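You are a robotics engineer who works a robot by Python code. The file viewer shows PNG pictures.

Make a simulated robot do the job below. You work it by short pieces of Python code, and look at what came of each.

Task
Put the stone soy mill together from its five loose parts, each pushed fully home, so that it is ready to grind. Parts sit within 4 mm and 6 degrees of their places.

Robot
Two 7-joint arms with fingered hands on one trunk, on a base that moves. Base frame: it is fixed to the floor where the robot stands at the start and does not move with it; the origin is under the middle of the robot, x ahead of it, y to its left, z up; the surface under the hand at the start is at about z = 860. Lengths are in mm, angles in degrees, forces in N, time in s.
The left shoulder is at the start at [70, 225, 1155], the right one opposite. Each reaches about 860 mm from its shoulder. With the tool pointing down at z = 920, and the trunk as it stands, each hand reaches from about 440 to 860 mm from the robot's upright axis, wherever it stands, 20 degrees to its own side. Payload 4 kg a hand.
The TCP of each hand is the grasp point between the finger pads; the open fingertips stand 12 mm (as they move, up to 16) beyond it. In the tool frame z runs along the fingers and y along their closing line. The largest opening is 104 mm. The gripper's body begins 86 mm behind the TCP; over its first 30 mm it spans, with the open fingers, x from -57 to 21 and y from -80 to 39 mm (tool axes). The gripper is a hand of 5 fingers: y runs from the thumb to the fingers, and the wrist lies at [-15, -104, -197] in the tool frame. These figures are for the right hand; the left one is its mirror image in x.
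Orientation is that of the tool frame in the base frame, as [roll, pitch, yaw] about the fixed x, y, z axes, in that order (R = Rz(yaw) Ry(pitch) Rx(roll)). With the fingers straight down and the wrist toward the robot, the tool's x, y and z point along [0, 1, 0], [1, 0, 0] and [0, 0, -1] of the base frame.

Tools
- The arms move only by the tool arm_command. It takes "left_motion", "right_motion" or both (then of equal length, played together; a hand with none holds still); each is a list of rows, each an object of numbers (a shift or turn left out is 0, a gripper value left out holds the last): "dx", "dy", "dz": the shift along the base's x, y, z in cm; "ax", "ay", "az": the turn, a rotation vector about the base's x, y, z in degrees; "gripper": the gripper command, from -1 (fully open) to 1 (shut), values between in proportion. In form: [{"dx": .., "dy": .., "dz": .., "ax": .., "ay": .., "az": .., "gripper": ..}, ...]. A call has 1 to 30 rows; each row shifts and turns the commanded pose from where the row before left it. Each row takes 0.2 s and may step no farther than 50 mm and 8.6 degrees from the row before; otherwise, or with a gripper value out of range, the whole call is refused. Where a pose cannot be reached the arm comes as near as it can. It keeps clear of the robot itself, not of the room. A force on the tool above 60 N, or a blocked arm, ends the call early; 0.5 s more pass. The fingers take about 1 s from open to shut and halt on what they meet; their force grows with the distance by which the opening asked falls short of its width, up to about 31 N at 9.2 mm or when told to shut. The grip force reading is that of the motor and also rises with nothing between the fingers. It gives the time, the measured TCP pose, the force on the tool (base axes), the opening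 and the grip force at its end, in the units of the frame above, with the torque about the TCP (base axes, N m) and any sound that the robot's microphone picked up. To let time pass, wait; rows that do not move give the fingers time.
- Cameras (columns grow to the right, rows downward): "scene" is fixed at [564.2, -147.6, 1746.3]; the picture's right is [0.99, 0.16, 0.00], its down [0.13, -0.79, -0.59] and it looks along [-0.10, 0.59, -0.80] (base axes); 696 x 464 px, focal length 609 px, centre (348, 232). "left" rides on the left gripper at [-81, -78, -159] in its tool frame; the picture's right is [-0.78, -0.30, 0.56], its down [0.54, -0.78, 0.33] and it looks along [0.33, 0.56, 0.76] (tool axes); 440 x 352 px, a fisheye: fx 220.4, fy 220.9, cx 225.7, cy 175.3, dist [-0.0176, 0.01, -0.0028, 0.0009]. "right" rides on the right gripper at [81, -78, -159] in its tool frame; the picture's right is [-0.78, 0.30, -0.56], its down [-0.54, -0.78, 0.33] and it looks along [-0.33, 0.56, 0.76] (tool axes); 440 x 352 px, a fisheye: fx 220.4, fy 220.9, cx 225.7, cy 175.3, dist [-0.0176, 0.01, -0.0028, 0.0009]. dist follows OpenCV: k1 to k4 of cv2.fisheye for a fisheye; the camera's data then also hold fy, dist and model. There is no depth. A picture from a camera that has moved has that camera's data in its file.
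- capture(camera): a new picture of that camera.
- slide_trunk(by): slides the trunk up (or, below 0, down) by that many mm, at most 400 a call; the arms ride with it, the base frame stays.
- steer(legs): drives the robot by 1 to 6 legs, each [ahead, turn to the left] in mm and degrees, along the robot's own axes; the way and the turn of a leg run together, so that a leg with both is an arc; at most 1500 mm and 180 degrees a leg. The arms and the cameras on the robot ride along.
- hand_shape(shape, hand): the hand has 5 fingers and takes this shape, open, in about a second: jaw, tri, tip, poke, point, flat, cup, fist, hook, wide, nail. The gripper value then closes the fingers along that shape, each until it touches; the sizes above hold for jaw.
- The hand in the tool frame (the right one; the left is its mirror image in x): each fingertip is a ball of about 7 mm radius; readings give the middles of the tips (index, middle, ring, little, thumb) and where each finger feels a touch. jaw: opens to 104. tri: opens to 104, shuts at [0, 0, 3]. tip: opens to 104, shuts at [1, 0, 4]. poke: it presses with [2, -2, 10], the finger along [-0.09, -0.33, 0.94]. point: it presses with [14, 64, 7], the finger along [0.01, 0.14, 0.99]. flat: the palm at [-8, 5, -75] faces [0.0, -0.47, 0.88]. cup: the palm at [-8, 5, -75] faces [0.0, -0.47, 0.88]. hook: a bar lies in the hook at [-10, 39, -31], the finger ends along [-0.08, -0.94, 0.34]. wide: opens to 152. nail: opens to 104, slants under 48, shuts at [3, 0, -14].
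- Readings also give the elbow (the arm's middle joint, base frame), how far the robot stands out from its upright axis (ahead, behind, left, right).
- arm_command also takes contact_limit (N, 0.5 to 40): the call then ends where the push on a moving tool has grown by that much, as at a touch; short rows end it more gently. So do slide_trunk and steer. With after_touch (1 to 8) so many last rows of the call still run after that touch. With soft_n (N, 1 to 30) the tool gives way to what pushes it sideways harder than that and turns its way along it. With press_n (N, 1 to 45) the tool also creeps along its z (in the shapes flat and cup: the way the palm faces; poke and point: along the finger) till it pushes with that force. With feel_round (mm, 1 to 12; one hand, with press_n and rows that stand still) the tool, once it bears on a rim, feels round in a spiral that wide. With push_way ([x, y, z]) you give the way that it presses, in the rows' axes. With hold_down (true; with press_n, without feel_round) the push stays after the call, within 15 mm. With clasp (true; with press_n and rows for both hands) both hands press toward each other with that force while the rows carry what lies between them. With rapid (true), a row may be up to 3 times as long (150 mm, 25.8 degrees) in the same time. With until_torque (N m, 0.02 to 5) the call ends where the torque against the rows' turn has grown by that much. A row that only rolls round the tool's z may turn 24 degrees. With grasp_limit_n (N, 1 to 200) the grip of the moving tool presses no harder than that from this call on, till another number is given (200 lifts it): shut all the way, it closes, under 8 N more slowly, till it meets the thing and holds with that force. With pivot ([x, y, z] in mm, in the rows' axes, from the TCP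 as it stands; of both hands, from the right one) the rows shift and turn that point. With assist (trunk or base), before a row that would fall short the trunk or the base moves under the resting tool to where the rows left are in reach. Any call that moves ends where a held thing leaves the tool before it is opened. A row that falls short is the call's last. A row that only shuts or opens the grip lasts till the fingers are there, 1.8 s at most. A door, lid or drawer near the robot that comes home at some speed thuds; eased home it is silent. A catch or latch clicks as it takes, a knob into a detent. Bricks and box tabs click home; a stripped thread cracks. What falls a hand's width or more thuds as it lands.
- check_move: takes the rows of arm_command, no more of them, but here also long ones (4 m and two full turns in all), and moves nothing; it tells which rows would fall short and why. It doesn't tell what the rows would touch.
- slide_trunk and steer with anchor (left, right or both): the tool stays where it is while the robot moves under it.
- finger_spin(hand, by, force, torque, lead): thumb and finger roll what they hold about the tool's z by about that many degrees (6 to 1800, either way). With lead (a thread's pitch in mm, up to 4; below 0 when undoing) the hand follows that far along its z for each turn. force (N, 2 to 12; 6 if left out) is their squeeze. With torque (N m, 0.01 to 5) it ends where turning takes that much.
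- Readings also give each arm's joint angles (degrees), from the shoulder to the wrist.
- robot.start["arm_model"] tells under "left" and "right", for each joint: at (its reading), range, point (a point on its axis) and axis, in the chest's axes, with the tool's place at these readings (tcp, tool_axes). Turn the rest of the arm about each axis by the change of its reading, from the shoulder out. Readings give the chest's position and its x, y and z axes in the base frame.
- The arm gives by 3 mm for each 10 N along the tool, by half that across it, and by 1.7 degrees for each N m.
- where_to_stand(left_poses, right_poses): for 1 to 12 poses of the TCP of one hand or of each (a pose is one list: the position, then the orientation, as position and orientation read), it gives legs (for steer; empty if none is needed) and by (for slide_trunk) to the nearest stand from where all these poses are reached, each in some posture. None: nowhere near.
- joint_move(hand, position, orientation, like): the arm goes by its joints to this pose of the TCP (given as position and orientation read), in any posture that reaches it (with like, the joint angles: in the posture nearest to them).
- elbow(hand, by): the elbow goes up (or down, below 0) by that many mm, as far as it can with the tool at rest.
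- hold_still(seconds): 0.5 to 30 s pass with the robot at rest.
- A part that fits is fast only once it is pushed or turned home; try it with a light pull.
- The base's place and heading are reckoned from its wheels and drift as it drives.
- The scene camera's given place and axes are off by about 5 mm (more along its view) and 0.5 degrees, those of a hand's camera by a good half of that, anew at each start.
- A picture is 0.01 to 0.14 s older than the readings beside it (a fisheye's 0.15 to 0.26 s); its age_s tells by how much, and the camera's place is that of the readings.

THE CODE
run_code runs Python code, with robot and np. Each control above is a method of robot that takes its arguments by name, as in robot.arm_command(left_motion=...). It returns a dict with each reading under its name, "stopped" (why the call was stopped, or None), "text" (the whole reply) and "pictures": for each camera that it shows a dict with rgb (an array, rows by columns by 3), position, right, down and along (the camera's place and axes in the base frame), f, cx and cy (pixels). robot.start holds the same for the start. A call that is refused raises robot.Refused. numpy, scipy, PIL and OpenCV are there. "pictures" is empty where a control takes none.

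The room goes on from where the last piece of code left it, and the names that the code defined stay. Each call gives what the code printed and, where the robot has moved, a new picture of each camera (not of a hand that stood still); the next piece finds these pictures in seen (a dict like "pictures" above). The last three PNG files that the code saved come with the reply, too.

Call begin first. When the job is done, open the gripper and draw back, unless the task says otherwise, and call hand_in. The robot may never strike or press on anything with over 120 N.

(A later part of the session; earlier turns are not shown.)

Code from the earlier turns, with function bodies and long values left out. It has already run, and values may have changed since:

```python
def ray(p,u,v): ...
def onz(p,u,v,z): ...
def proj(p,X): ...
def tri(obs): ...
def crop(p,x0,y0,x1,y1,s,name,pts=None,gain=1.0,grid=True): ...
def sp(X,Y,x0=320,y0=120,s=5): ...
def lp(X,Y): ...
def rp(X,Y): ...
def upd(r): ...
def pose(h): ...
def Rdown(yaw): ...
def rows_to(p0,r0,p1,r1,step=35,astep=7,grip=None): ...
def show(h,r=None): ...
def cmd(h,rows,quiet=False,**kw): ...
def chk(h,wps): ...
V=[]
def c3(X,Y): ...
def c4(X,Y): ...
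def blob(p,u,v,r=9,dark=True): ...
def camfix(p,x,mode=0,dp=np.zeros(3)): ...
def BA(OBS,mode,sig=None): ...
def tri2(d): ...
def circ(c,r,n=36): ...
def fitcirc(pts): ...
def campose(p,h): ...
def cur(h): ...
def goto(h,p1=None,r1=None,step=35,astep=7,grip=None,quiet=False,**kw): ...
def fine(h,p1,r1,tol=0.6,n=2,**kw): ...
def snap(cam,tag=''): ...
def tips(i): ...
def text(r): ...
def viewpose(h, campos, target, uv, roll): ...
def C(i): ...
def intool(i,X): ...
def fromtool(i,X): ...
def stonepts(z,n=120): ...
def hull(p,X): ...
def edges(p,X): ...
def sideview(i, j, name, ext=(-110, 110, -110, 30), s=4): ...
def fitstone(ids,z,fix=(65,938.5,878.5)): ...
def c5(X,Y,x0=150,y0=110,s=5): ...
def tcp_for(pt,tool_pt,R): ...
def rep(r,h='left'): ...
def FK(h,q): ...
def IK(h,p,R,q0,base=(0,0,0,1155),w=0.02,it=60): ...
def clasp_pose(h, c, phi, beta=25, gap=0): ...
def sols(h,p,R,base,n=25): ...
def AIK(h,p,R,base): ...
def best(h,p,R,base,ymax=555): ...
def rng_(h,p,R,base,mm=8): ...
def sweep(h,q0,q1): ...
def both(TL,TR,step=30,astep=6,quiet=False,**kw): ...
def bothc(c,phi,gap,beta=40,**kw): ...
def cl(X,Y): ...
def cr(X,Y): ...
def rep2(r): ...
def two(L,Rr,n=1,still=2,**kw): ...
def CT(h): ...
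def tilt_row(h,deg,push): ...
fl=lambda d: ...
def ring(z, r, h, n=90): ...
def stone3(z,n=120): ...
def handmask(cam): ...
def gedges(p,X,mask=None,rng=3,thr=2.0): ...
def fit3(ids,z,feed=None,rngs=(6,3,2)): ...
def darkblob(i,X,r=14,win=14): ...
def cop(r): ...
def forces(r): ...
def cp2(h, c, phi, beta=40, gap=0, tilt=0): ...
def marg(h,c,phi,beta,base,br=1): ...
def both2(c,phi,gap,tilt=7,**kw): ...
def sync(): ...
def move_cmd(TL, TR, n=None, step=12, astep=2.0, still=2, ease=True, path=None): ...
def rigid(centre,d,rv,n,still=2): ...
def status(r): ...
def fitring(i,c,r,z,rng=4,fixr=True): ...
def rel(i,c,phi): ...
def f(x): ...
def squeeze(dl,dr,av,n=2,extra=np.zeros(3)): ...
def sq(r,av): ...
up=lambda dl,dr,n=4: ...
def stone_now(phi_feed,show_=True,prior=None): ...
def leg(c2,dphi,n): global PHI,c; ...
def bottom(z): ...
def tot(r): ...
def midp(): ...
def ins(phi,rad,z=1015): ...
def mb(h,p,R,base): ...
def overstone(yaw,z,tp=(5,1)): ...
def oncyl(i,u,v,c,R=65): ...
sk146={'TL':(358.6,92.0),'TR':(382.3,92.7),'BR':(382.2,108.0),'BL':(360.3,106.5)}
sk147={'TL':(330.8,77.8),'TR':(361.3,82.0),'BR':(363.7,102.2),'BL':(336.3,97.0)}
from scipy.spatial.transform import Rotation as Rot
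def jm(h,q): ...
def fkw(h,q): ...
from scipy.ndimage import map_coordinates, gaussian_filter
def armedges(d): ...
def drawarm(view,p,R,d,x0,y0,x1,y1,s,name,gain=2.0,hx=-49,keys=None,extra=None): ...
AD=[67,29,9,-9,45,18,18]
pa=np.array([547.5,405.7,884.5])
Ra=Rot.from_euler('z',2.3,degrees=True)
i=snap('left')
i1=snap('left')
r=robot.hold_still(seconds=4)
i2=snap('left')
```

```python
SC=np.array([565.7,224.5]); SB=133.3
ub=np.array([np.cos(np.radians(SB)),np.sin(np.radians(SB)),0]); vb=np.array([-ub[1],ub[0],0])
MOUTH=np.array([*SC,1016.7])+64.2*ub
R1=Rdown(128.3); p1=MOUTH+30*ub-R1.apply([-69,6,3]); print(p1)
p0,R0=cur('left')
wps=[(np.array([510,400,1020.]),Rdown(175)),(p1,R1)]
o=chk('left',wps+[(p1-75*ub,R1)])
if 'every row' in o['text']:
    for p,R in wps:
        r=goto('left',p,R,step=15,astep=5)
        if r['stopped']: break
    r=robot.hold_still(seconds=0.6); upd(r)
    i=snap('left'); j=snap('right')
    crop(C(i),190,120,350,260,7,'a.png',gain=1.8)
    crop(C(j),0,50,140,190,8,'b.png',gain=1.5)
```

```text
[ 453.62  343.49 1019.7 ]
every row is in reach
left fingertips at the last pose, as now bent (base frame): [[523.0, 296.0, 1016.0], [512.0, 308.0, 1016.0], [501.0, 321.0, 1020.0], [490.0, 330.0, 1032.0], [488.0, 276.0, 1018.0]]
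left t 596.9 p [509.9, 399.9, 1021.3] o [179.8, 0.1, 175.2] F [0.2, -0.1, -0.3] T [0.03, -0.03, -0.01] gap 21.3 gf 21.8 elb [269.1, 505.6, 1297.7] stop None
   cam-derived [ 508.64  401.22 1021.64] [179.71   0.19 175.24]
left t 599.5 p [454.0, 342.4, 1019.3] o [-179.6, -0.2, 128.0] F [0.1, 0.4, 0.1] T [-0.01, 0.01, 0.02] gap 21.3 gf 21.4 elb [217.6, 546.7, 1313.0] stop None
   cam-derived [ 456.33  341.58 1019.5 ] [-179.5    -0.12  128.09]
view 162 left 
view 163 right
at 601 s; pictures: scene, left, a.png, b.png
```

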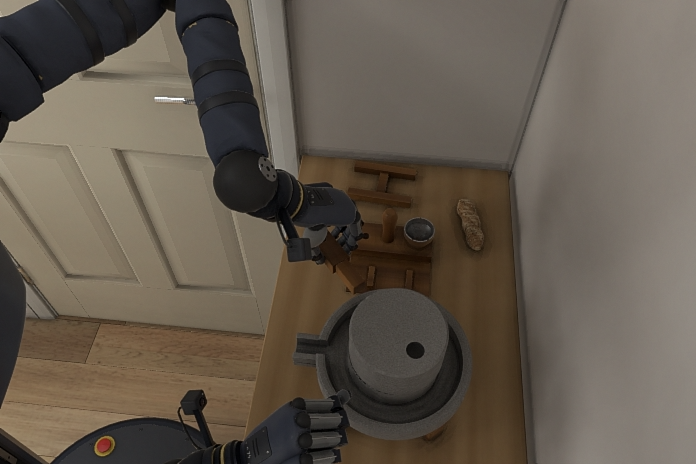

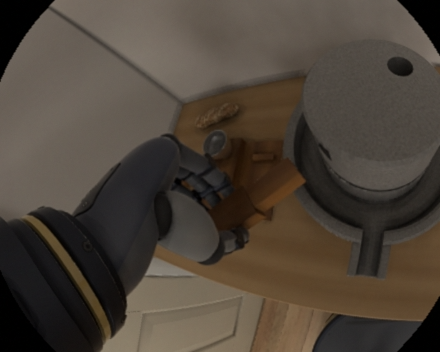

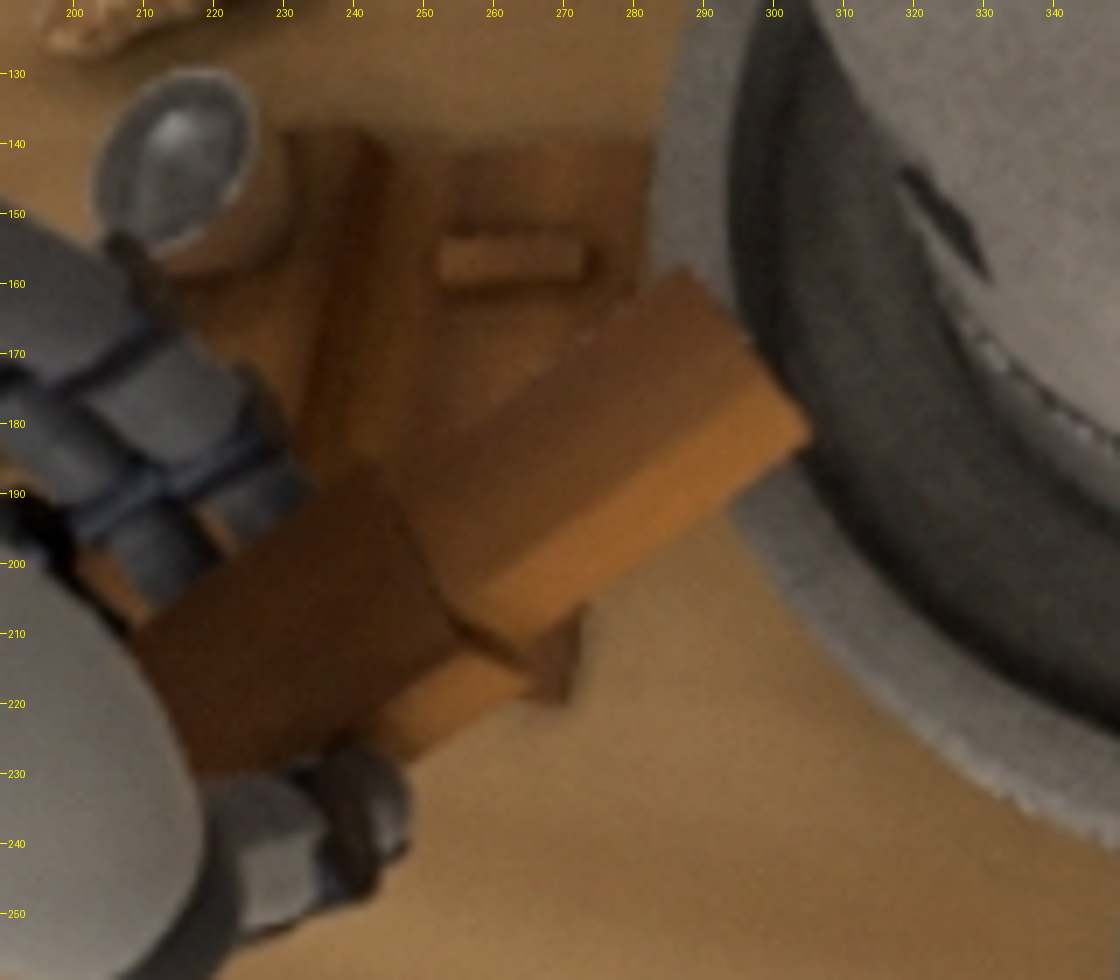

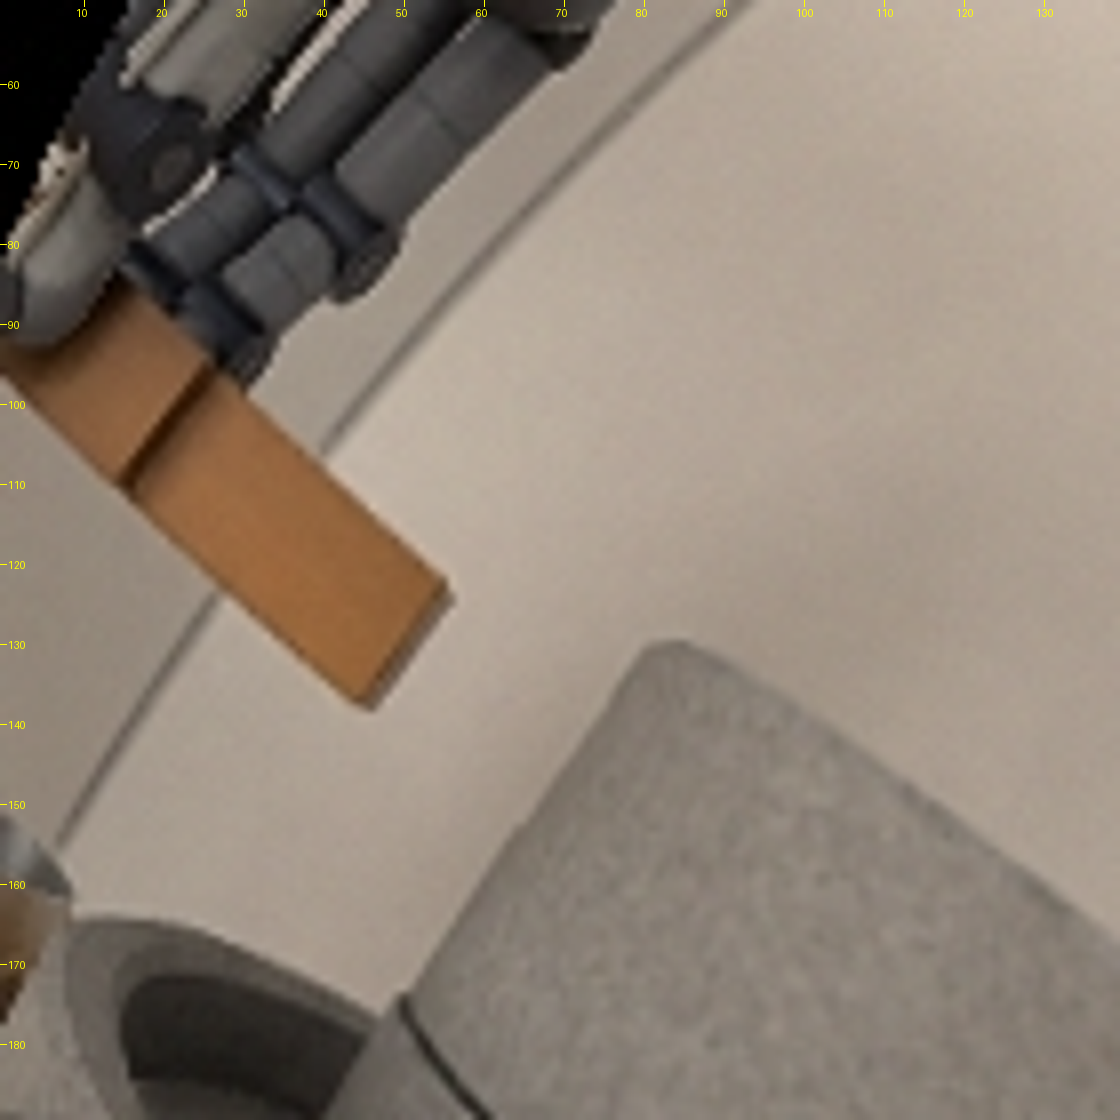

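```python
from scipy.optimize import least_squares
def armpts(d):
    Lb,Wb,zt,zb,Lt,Wt,Ht=d
    return {'tip+t':(Lt,Wt/2,Ht/2),'tip-t':(Lt,-Wt/2,Ht/2),'tip-b':(Lt,-Wt/2,-Ht/2),'tip+b':(Lt,Wt/2,-Ht/2),
     'root-t':(0,-Wt/2,Ht/2),'root-b':(0,-Wt/2,-Ht/2),'sh+t':(0,Wb/2,Ht/2),'sh-t':(0,-Wb/2,Ht/2),'sh-b':(0,-Wb/2,-Ht/2)}
obsL={'tip+t':(287.5,157.3),'tip-t':(298.8,173.3),'tip-b':(305.6,181),'root-t':(254.2,207.3),'root-b':(262.7,212.2),'sh+t':(243,185.3),'sh-t':(256.3,212),'sh-b':(265.3,217.2)}
obsR={'tip-t':(54.6,121.5),'tip-b':(43.8,137.2),'tip+t':(56.5,124.3),'tip+b':(46,138.8),'sh-t':(25,94.3),'sh-b':(13.8,109.7),'root-t':(26.3,96),'root-b':(15.8,111)}
def fitarm(obs,x0,freed=True):
    def f(x):
        d=[67,x[6],0,0,x[7],x[8],x[9]]; P=armpts(d); R=Rot.from_euler('xyz',x[3:6],degrees=True); o=[]
        for i,ob in obs.items():
            X=x[:3]+R.apply(np.array([P[k] for k in ob],float))
            o.append((proj(C(i),X)-np.array(list(ob.values()))).ravel())
        w=0.3 if freed else 30
        o.append(w*(x[6:]-np.array(x0[6:])))
        return np.concatenate(o)
    s=least_squares(f,np.array(x0,float)); return s.x,np.abs(s.fun).max(),np.sqrt((s.fun**2).mean())
x,mx,rm=fitarm({162:obsL,163:obsR},[470,325,1016,0,0,-46.7,29,45,18,18]); print(x,mx,rm)
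def sockpts(c,bear,zc,w=20.5,h=20.5):
    u=np.array([np.cos(np.radians(bear)),np.sin(np.radians(bear)),0]); v=np.array([-u[1],u[0],0]); o=[]
    for t in np.linspace(-1,1,9):
        for a,b in((t,1),(t,-1),(1,t),(-1,t)):
            y=a*w/2; o.append(np.array([*c,zc+b*h/2])+v*y+u*np.sqrt(65**2-y*y))
    return np.array(o)
Rm=Rot.from_euler('xyz',x[3:6],degrees=True); d=[67,x[6],x[9]/2,-x[9]/2,x[7],x[8],x[9]]
ex=np.vstack([sockpts(SC,SB,1016.7),circ(np.array([*SC,1038.7]),62,90),circ(np.array([*SC,1035.7]),65,90),circ(np.array([*SC,978.4]),65,90)])
drawarm(C(162),x[:3],Rm,d,230,130,350,230,9,'a.png',gain=1.8,extra=ex)
drawarm(C(163),x[:3],Rm,d,0,80,110,190,10,'b.png',gain=1.5,extra=ex)
print(fitring(162,SC,64.5,1035.7))
```

```text
[ 472.57  324.99 1012.     -1.64   -0.57  -47.34   28.67   45.8    18.28   18.73] 1.8547115866492057 0.7430110292270693
(array([564.7, 224.3]), 64.5, np.float64(0.37), 120)
at 601 s; pictures: a.png, b.png
```

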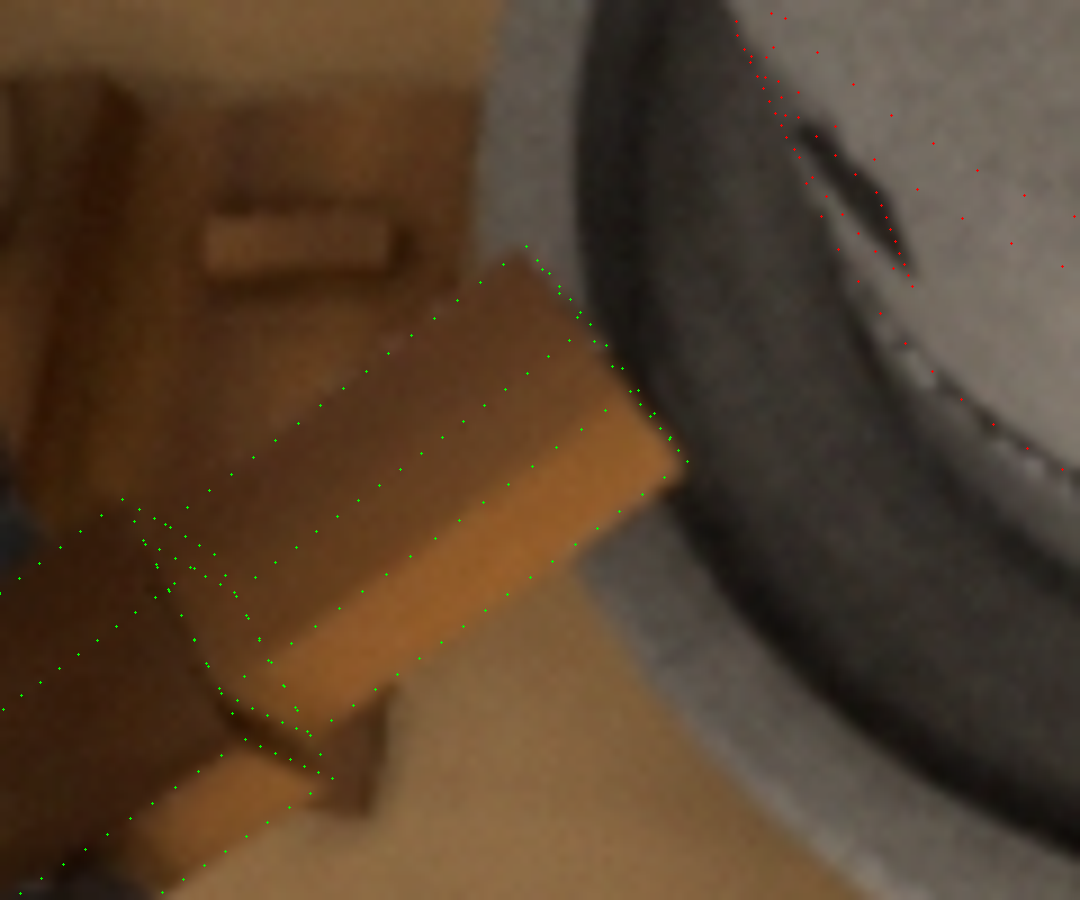

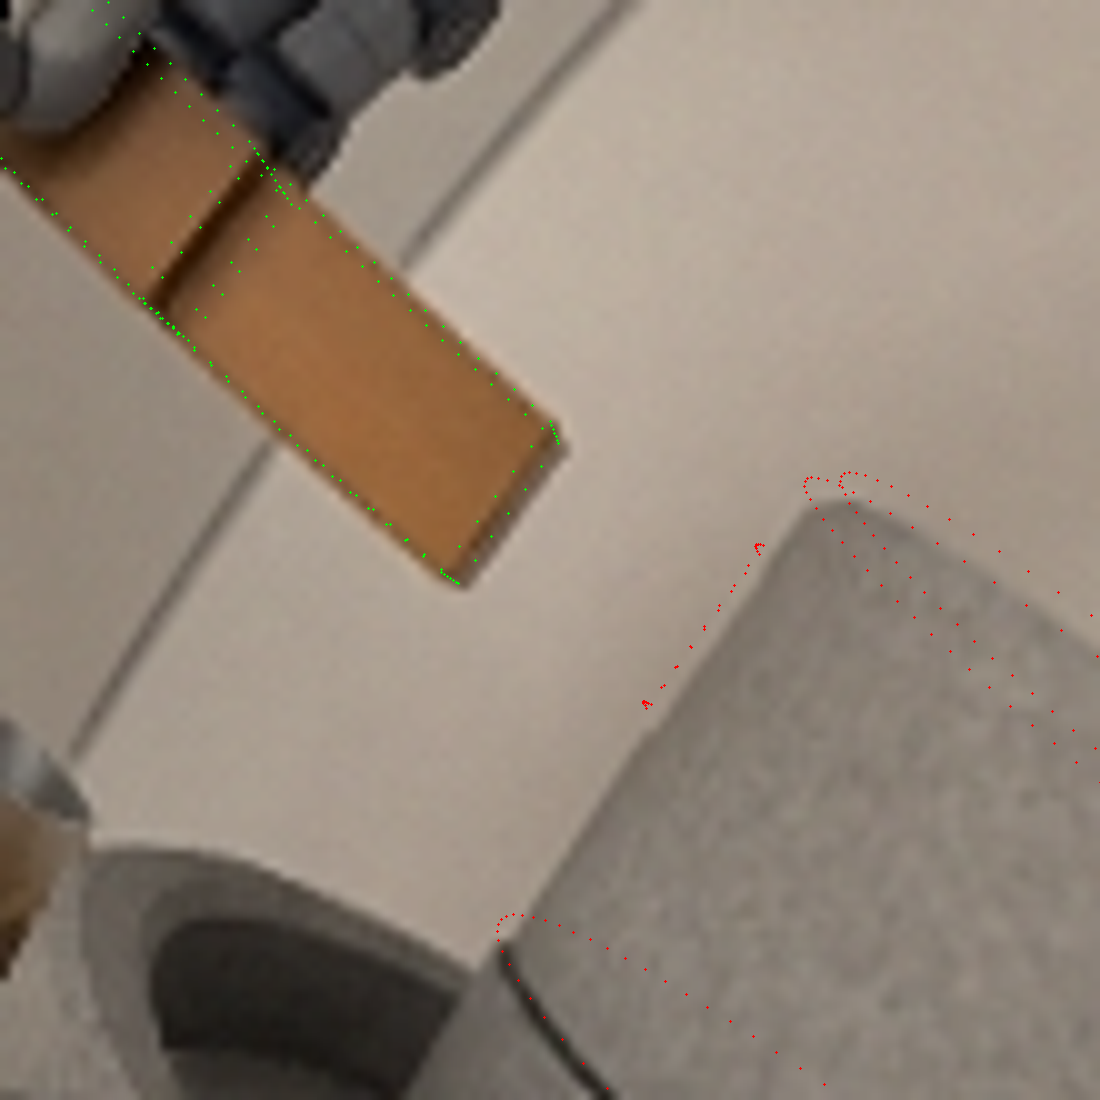

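```python
from scipy.spatial import ConvexHull
ZT,ZS=1038.6,978.4
def vmod(view,t,rv):
    v=dict(view); R=Rot.from_rotvec(np.radians(rv))
    v['position']=np.array(view['position'],float)+t
    for k in('right','down','along'): v[k]=R.apply(np.array(view[k],float))
    return v
def sil(view,circles,n=240):
    o=np.array(view['position'],float)
    P=np.vstack([circ(np.array(c[:3],float),c[3],n) for c in circles])
    a=P.mean(0)-o; a/=np.linalg.norm(a); e1=np.cross(a,[0.1,0.2,1]); e1/=np.linalg.norm(e1); e2=np.cross(a,e1)
    D=P-o; q=np.c_[D@e1,D@e2]/(D@a)[:,None]
    H=P[ConvexHull(q).vertices]; X=[];T=[]
    for k in range(len(H)):
        A,B=H[k],H[(k+1)%len(H)]; L=np.linalg.norm(B-A)
        m=max(1,int(L/2.0))
        for s in (np.arange(m)+.5)/m: X.append(A+(B-A)*s); T.append((B-A)/L)
    return np.array(X),np.array(T)
def findedge(view,X,T,rng=3,mode='grad',thr=2.0,sig=0.6):
    img=gaussian_filter(view['rgb'].astype(float),(sig,sig,0))
    uv=proj(view,X); t=proj(view,X+0.3*T)-uv; t/=np.linalg.norm(t,axis=1)[:,None]+1e-9; nrm=np.c_[-t[:,1],t[:,0]]
    s=np.arange(-rng,rng+.01,0.1); prof=0
    for k in(-1,0,1):
        Q=uv[:,None,:]+nrm[:,None,:]*s[None,:,None]+t[:,None,:]*k
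        prof=prof+np.stack([map_coordinates(img[...,c],[Q[...,1],Q[...,0]],order=3,mode='nearest') for c in range(3)],-1)/3
    if mode=='grad': G=np.linalg.norm(np.gradient(prof,0.1,axis=1),axis=2)
    else:
        m=prof.mean(2); G=(m[:,:1]+m[:,-1:])/2-m
    k=G.argmax(1); ok=(k>1)&(k<len(s)-2)&(G.max(1)>thr)&(uv[:,0]>3)&(uv[:,1]>3)&(uv[:,0]<436)&(uv[:,1]<348)&(np.hypot(uv[:,0]-225.7,uv[:,1]-175.3)<228)
    return uv+nrm*s[k][:,None],nrm,ok
def regstone(view,sig_t=4,sig_r=0.3,excl=None,top=ZT):
    x=np.zeros(6)
    for rg in (5,3,2):
        v=vmod(view,x[:3],x[3:])
        X,T=sil(v,[(*SC,top,62),(*SC,top-3,65),(*SC,ZS,65)]); m=X[:,2]>ZS+3; X,T=X[m],T[m]
        if excl is not None:
            m=~excl(X); X,T=X[m],T[m]
        U,N,ok=findedge(v,X,T,rg)
        S=circ(np.array([*SC,ZS]),65,160); o=np.array(v['position']); rad=(S[:,:2]-SC)/65; dv=o[:2]-S[:,:2]; dv/=np.linalg.norm(dv,axis=1)[:,None]
        m=(rad*dv).sum(1)>0.35; S=S[m]; TS=np.c_[-rad[m,1],rad[m,0],np.zeros(m.sum())]
        if m.sum()>3:
            U2,N2,ok2=findedge(v,S,TS,rg,'dark',4)
            XX=np.vstack([X[ok],S[ok2]]); UU=np.vstack([U[ok],U2[ok2]]); NN=np.vstack([N[ok],N2[ok2]])
        else: XX,UU,NN=X[ok],U[ok],N[ok]
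        def f(x): return np.r_[((proj(vmod(view,x[:3],x[3:]),XX)-UU)*NN).sum(1)/0.5,x[:3]/sig_t*3,x[3:]/sig_r*3]
        s=least_squares(f,x,loss='soft_l1'); x=s.x
    return vmod(view,x[:3],x[3:]),x,np.median(np.abs(s.fun[:-6]))*0.5,len(XX)
vL,xL_,m,n=regstone(C(162)); print(xL_,m,n)
vR,xR_,m,n=regstone(C(163)); print(xR_,m,n)
for i in (146,147):
    v,x_,m,n=regstone(C(i)); print(i,x_,m,n)
    for k,(u,w) in (sk146 if i==146 else sk147).items():
        d_=ray(v,u,w); d_=d_[1] if isinstance(d_,tuple) else d_; o=np.array(v['position'])
        a=d_[0]**2+d_[1]**2; e=o[:2]-SC; b=2*(e@d_[:2]); t=(-b-np.sqrt(b*b-4*a*(e@e-65**2)))/(2*a); X=o+t*d_
        print('   ',k,round(X[2],2),round(np.degrees(np.arctan2(X[1]-SC[1],X[0]-SC[0])),2))
b=blob(V[162],400,66,20); X=onz(vL,b[0],b[1],ZT); print(b,X,np.degrees(np.arctan2(X[1]-SC[1],X[0]-SC[0]))+180,np.hypot(*(X[:2]-SC)))
```

```text
[0.31 1.05 2.62 0.03 0.2  0.01] 0.3382693682458919 170
[-3.32  0.26  1.    0.27  0.02  0.02] 0.10245102401766493 208
146 [-1.22  2.09  1.95 -0.33 -0.1   0.  ] 0.10008428714328599 169
    TL 1027.16 124.2
    TR 1027.37 142.49
    BR 1006.51 142.37
    BL 1006.9 123.95
147 [-0.84  0.5   1.1  -0.03 -0.09  0.  ] 0.19109017239771453 111
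    TL 1027.76 123.82
    TR 1027.63 142.27
    BR 1006.7 142.23
    BL 1007.09 123.72
(np.float64(399.9194717994628), np.float64(66.19514324082364)) [ 589.31  199.39 1038.6 ] 133.23125920621692 34.4640691751143
at 601 s; pictures: none, as the robot has not moved
```

```python
SB=133.2; ZSK=1017.1
ub=np.array([np.cos(np.radians(SB)),np.sin(np.radians(SB)),0]); vb=np.array([-ub[1],ub[0],0])
MOUTH=np.array([*SC,ZSK])+64.2*ub
Rs=Rot.from_euler('z',SB-180,degrees=True)   # wanted arm frame
EL=[('T+t',.45,.97),('T-t',.1,.95),('T-b',.08,.95),('T1t',.1,.9),('T-v1',.15,.85),('B-t',.86,.98),('B-b',.85,.98),('B+t',.55,.96),('B-v1',.15,.85)]
ER=[('T-t',.15,.95),('T-b',.05,.95),('T-v1',.15,.85),('T+v1',.15,.85),('B-b',.75,.98),('B-t',.82,.98)]
def dims(x): return [67,x[6],x[9]/2,-x[9]/2,x[7],x[8],x[9]]
def fitarm2(views,x0,wd=0.5,rngs=(2,1.5,1.2),vis=None):
    x=np.array(x0,float); d0=x[6:].copy()
    for rg in rngs:
        data=[]
        for v,EE in views:
            E=armedges(dims(x)); R=Rot.from_euler('xyz',x[3:6],degrees=True)
            for k,a,b in EE:
                A,B=E[k]; L=np.linalg.norm(B-A); ts=np.linspace(a,b,max(3,int(L*(b-a)/1.5)))
                X=x[:3]+R.apply(A+(B-A)*ts[:,None]); T=np.tile(R.apply((B-A)/L),(len(ts),1))
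                U,N,ok=findedge(v,X,T,rg,thr=2.5)
                if vis is not None: ok&=vis(v,X)
                if ok.any(): data.append((v,k,ts[ok],U[ok],N[ok]))
        def f(x,det=False):
            E=armedges(dims(x)); R=Rot.from_euler('xyz',x[3:6],degrees=True); o=[]
            for v,k,ts,U,N in data:
                A,B=E[k]; o.append(((proj(v,x[:3]+R.apply(A+(B-A)*ts[:,None]))-U)*N).sum(1)/0.4)
                if det: print('   ',k,len(ts),'%.2f %.2f'%(o[-1].mean()*.4,o[-1].std()*.4))
            return np.r_[np.concatenate(o),wd*(x[6:]-d0)]
        x=least_squares(f,x,loss='soft_l1').x
    return x,f
def armerr(x):
    R=Rot.from_euler('xyz',x[3:6],degrees=True); tip=x[:3]+R.apply([x[7],0,0])
    e=Rs.inv().apply(tip-MOUTH); a=(Rs.inv()*R).as_euler('xyz',degrees=True)
    return e,a,tip,R
x0,mx,rm=None,None,None
def fitpts(obs,x0):
    def f(x):
        P=armpts([67,x[6],0,0,x[7],x[8],x[9]]); R=Rot.from_euler('xyz',x[3:6],degrees=True)
        return np.r_[np.concatenate([(proj(v,x[:3]+R.apply(np.array([P[k] for k in ob],float)))-np.array(list(ob.values()))).ravel() for v,ob in obs]),0.3*(x[6:]-x0[6:])]
    s=least_squares(f,x0); return s.x,np.abs(s.fun).max()
x1,mx=fitpts([(vL,obsL),(vR,obsR)],x.copy()); print(x1,mx,armerr(x1)[:2])
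x2,ff=fitarm2([(vL,EL),(vR,ER)],x1); print(x2,armerr(x2)[:2]); _=ff(x2,True)
ex=np.vstack([sockpts(SC,SB,ZSK,20.7,20.7),circ(np.array([*SC,ZT]),62,90),circ(np.array([*SC,ZT-3]),65,90),circ(np.array([*SC,ZS]),65,90)])
Rm=Rot.from_euler('xyz',x2[3:6],degrees=True)
drawarm(vL,x2[:3],Rm,dims(x2),230,130,350,230,9,'a.png',gain=1.8,extra=ex)
drawarm(vR,x2[:3],Rm,dims(x2),0,80,110,190,10,'b.png',gain=1.5,extra=ex)
```

```text
[ 471.84  326.87 1014.01   -1.89   -0.41  -47.41   29.01   45.89   18.38   18.85] 0.8333869453363612 (array([-28.79,   1.16,  -2.76]), array([-1.89, -0.41, -0.61]))
[ 472.02  327.06 1013.96   -1.7    -0.02  -47.26   30.03   46.36   18.99   20.12] (array([-28.33,   1.54,  -3.12]), array([-1.7 , -0.02, -0.46]))
    T+t 15 0.04 0.50
    T-t 26 0.05 0.33
    T-b 26 -0.01 0.22
    T1t 7 -0.17 0.34
    T-v1 9 -0.03 0.09
    B-t 5 0.02 0.08
    B-b 4 -0.01 0.15
    B+t 17 0.05 0.32
    B-v1 9 0.00 0.05
    T-t 24 0.02 0.06
    T-b 27 0.01 0.04
    T+v1 9 0.18 0.09
    B-b 4 -0.07 0.04
    B-t 7 -0.08 0.09
at 601 s; pictures: a.png, b.png
```

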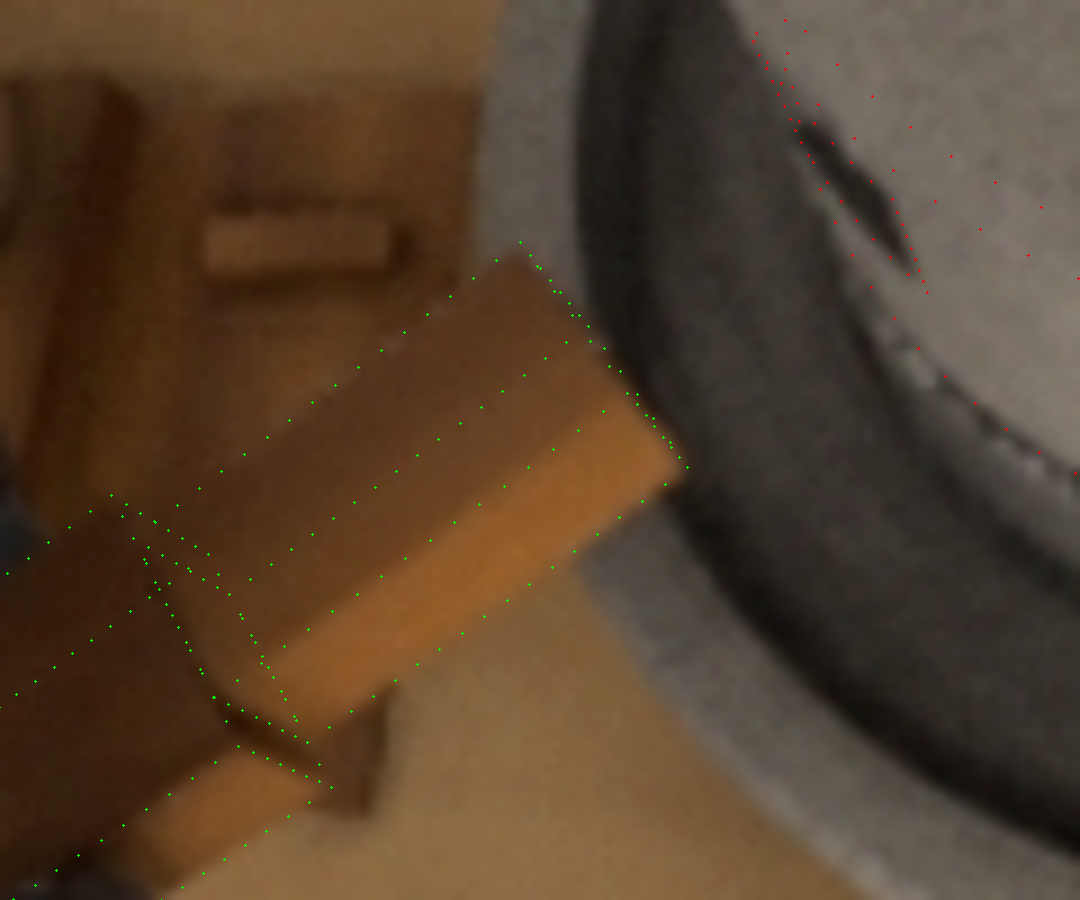

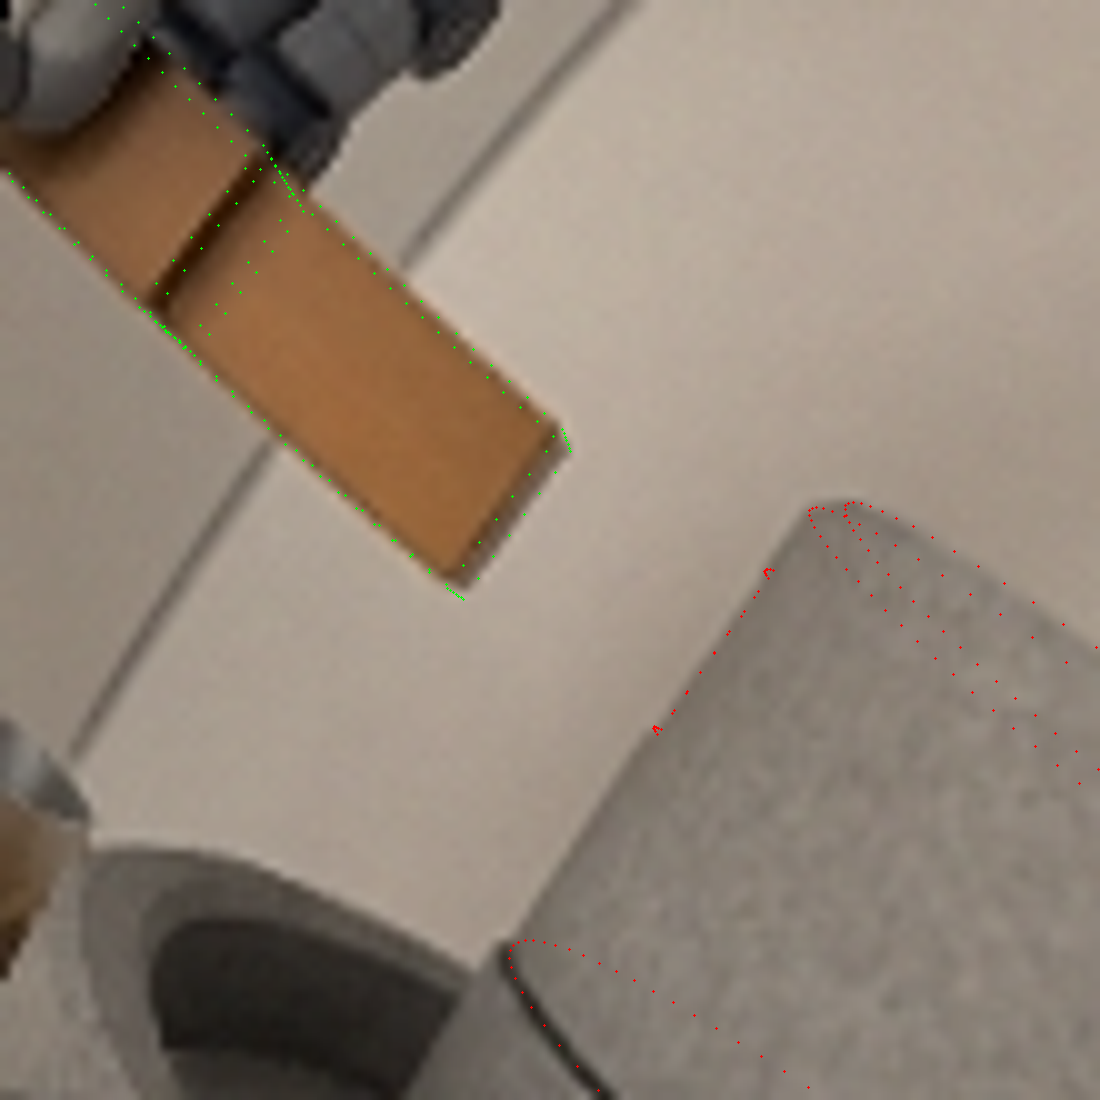

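```python
def armfix(x,gap,gain=1.0,rotgain=1.0,**kw):
    e,a,tip,R=armerr(x)
    dR=Rot.from_rotvec(rotgain*(Rs*R.inv()).as_rotvec())
    want=MOUTH+gap*ub
    p,Rh=cur('left')
    dp=want-tip; along=dp@ub; dp=along*ub+gain*(dp-along*ub)
    pn=tip+dp+dR.apply(p-tip); d=pn-p; rv=np.degrees(dR.as_rotvec())
    n=max(1,int(np.ceil(np.linalg.norm(d)/5)))
    rows=[{'dx':d[0]/10/n,'dy':d[1]/10/n,'dz':d[2]/10/n,'ax':rv[0]/n,'ay':rv[1]/n,'az':rv[2]/n}]*n+[{},{}]
    r=cmd('left',rows,**kw)
    Rn=dR*R; xn=x.copy(); xn[:3]=tip+dp-Rn.apply([x[7],0,0]); xn[3:6]=Rn.as_euler('xyz',degrees=True)
    return r,xn
def visL(v,X):
    # hide points that the stone covers
    o=np.array(v['position']); ok=np.ones(len(X),bool)
    for t in np.linspace(0,0.3,16):
        Q=X+(o-X)*t; ok&=~((np.hypot(Q[:,0]-SC[0],Q[:,1]-SC[1])<66.5)&(Q[:,2]<ZT+1.5))
    return ok
def exclS(X):
    d=X-np.array([*SC,0]); return (np.abs(d@vb)<22)&(d@ub>0)&(X[:,2]<1031)&(X[:,2]>1002)
def meas(xn,save=True):
    i=snap('left'); j=snap('right')
    vL,a,m,n=regstone(C(i),excl=exclS); vR,b,m2,n2=regstone(C(j),excl=exclS); print('regL',a,round(m,2),n,' regR',b,round(m2,2),n2)
    x,ff=fitarm2([(vL,EL),(vR,ER)],xn,wd=5,rngs=(3,2,1.2),vis=visL); e,an,_,_=armerr(x)
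    print('tip err (along,left,up)',e,'roll,pitch,yaw',an,'dims',x[6:])
    if save:
        Rm=Rot.from_euler('xyz',x[3:6],degrees=True)
        drawarm(vL,x[:3],Rm,dims(x),220,30,440,250,5,'a.png',gain=1.8,extra=ex)
        drawarm(vR,x[:3],Rm,dims(x),0,80,110,190,10,'b.png',gain=1.5,extra=ex)
    return x,vL,vR,ff
r,xn=armfix(x2,12,contact_limit=3)
x3,vL,vR,ff=meas(xn)
```

```text
left t 602.5 p [463.1, 328.4, 1021.9] o [179.1, -0.3, 128.6] F [-0.2, -0.3, -0.3] T [-0.01, -0.02, 0.01] gap 21.1 gf 22.0 elb [237.5, 534.4, 1317.6] stop None
view 164 left 
view 165 right 
regL [-0.01 -0.49  2.91 -0.02  0.03 -0.  ] 0.18 198  regR [-3.26  0.23  1.01  0.29  0.03  0.02] 0.1 194
tip err (along,left,up) [-12.57  -0.69  -0.09] roll,pitch,yaw [-0.4  -0.05  0.47] dims [30.04 46.27 19.15 20.08]
at 604 s; pictures: scene, left, a.png, b.png
```

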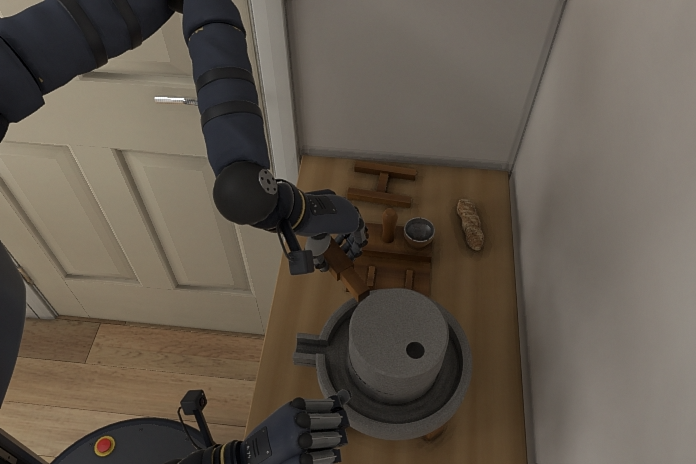

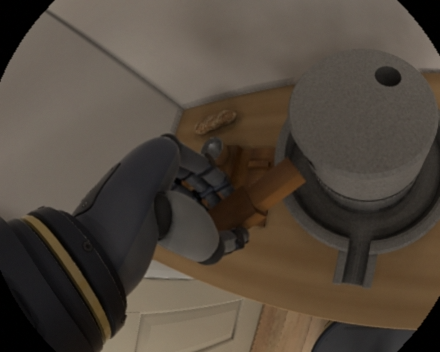

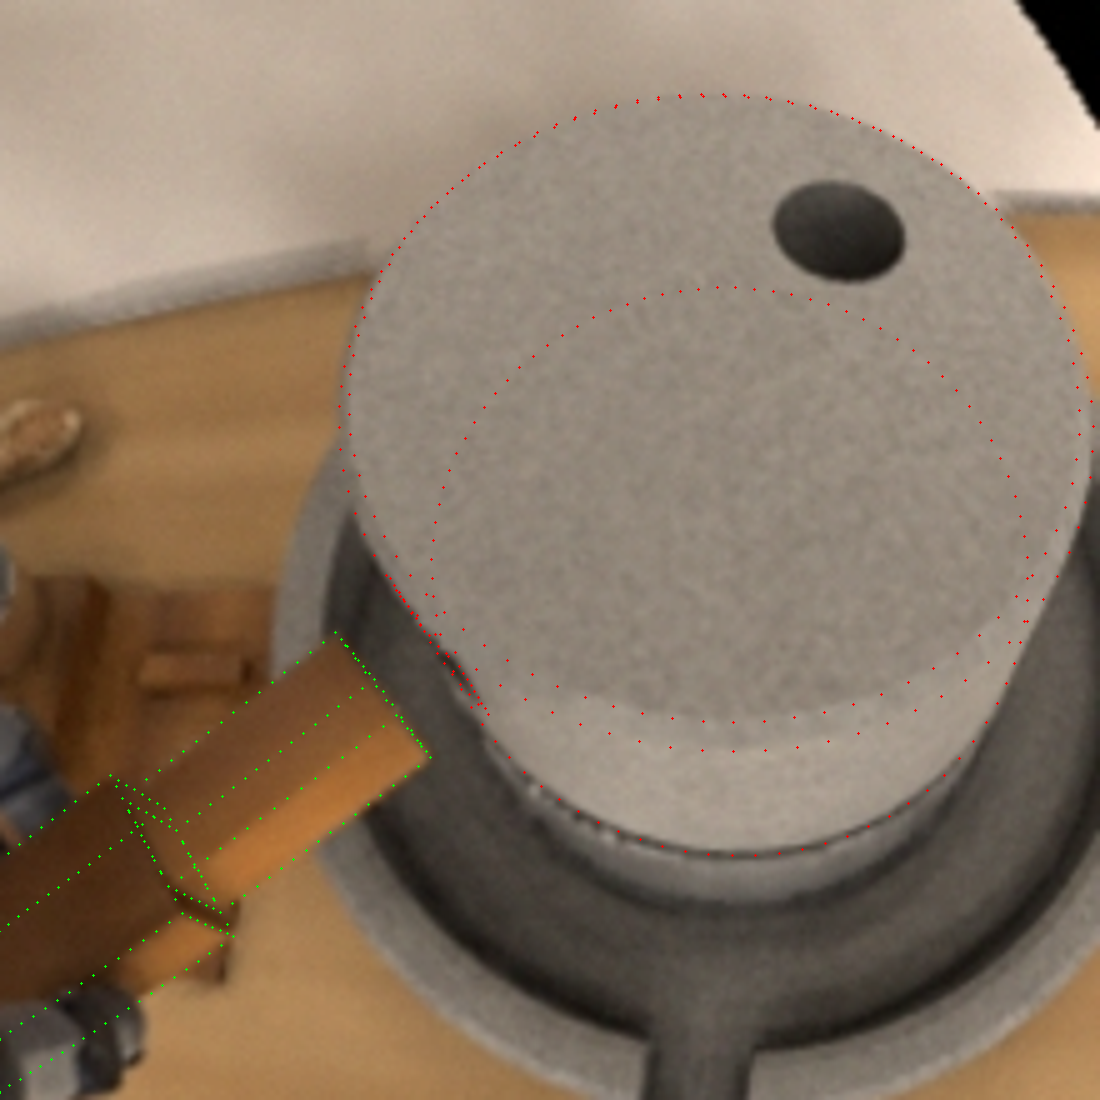

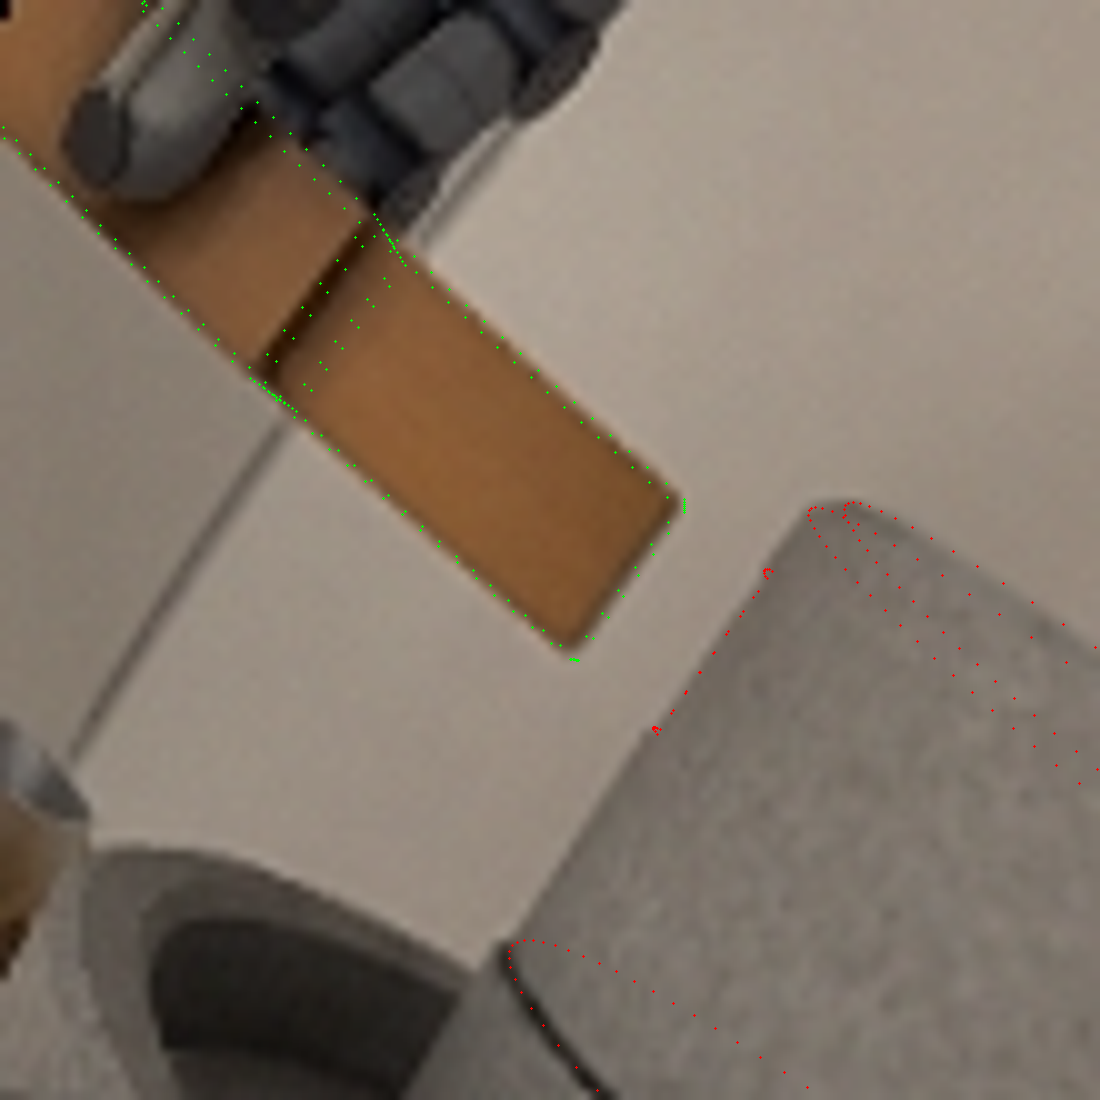

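```python
r,xn=armfix(x3,3,gain=0.7,rotgain=0.0,contact_limit=3)
x4,vL,vR,ff=meas(xn)
```

```text
left t 604.9 p [472.3, 322.2, 1021.5] o [178.7, -0.2, 128.6] F [0.3, -0.5, 0.3] T [-0.01, 0.02, 0.04] gap 21.1 gf 22.3 elb [245.4, 527.7, 1317.0] stop None
view 166 left 
view 167 right 
regL [-0.53 -0.25  2.96  0.04  0.04 -0.  ] 0.19 221  regR [-3.28  0.18  0.94  0.3   0.02  0.02] 0.11 194
tip err (along,left,up) [-2.97  1.13 -0.38] roll,pitch,yaw [0.34 0.17 0.91] dims [30.09 46.23 19.2  20.03]
at 606 s; pictures: scene, left, a.png, b.png
```

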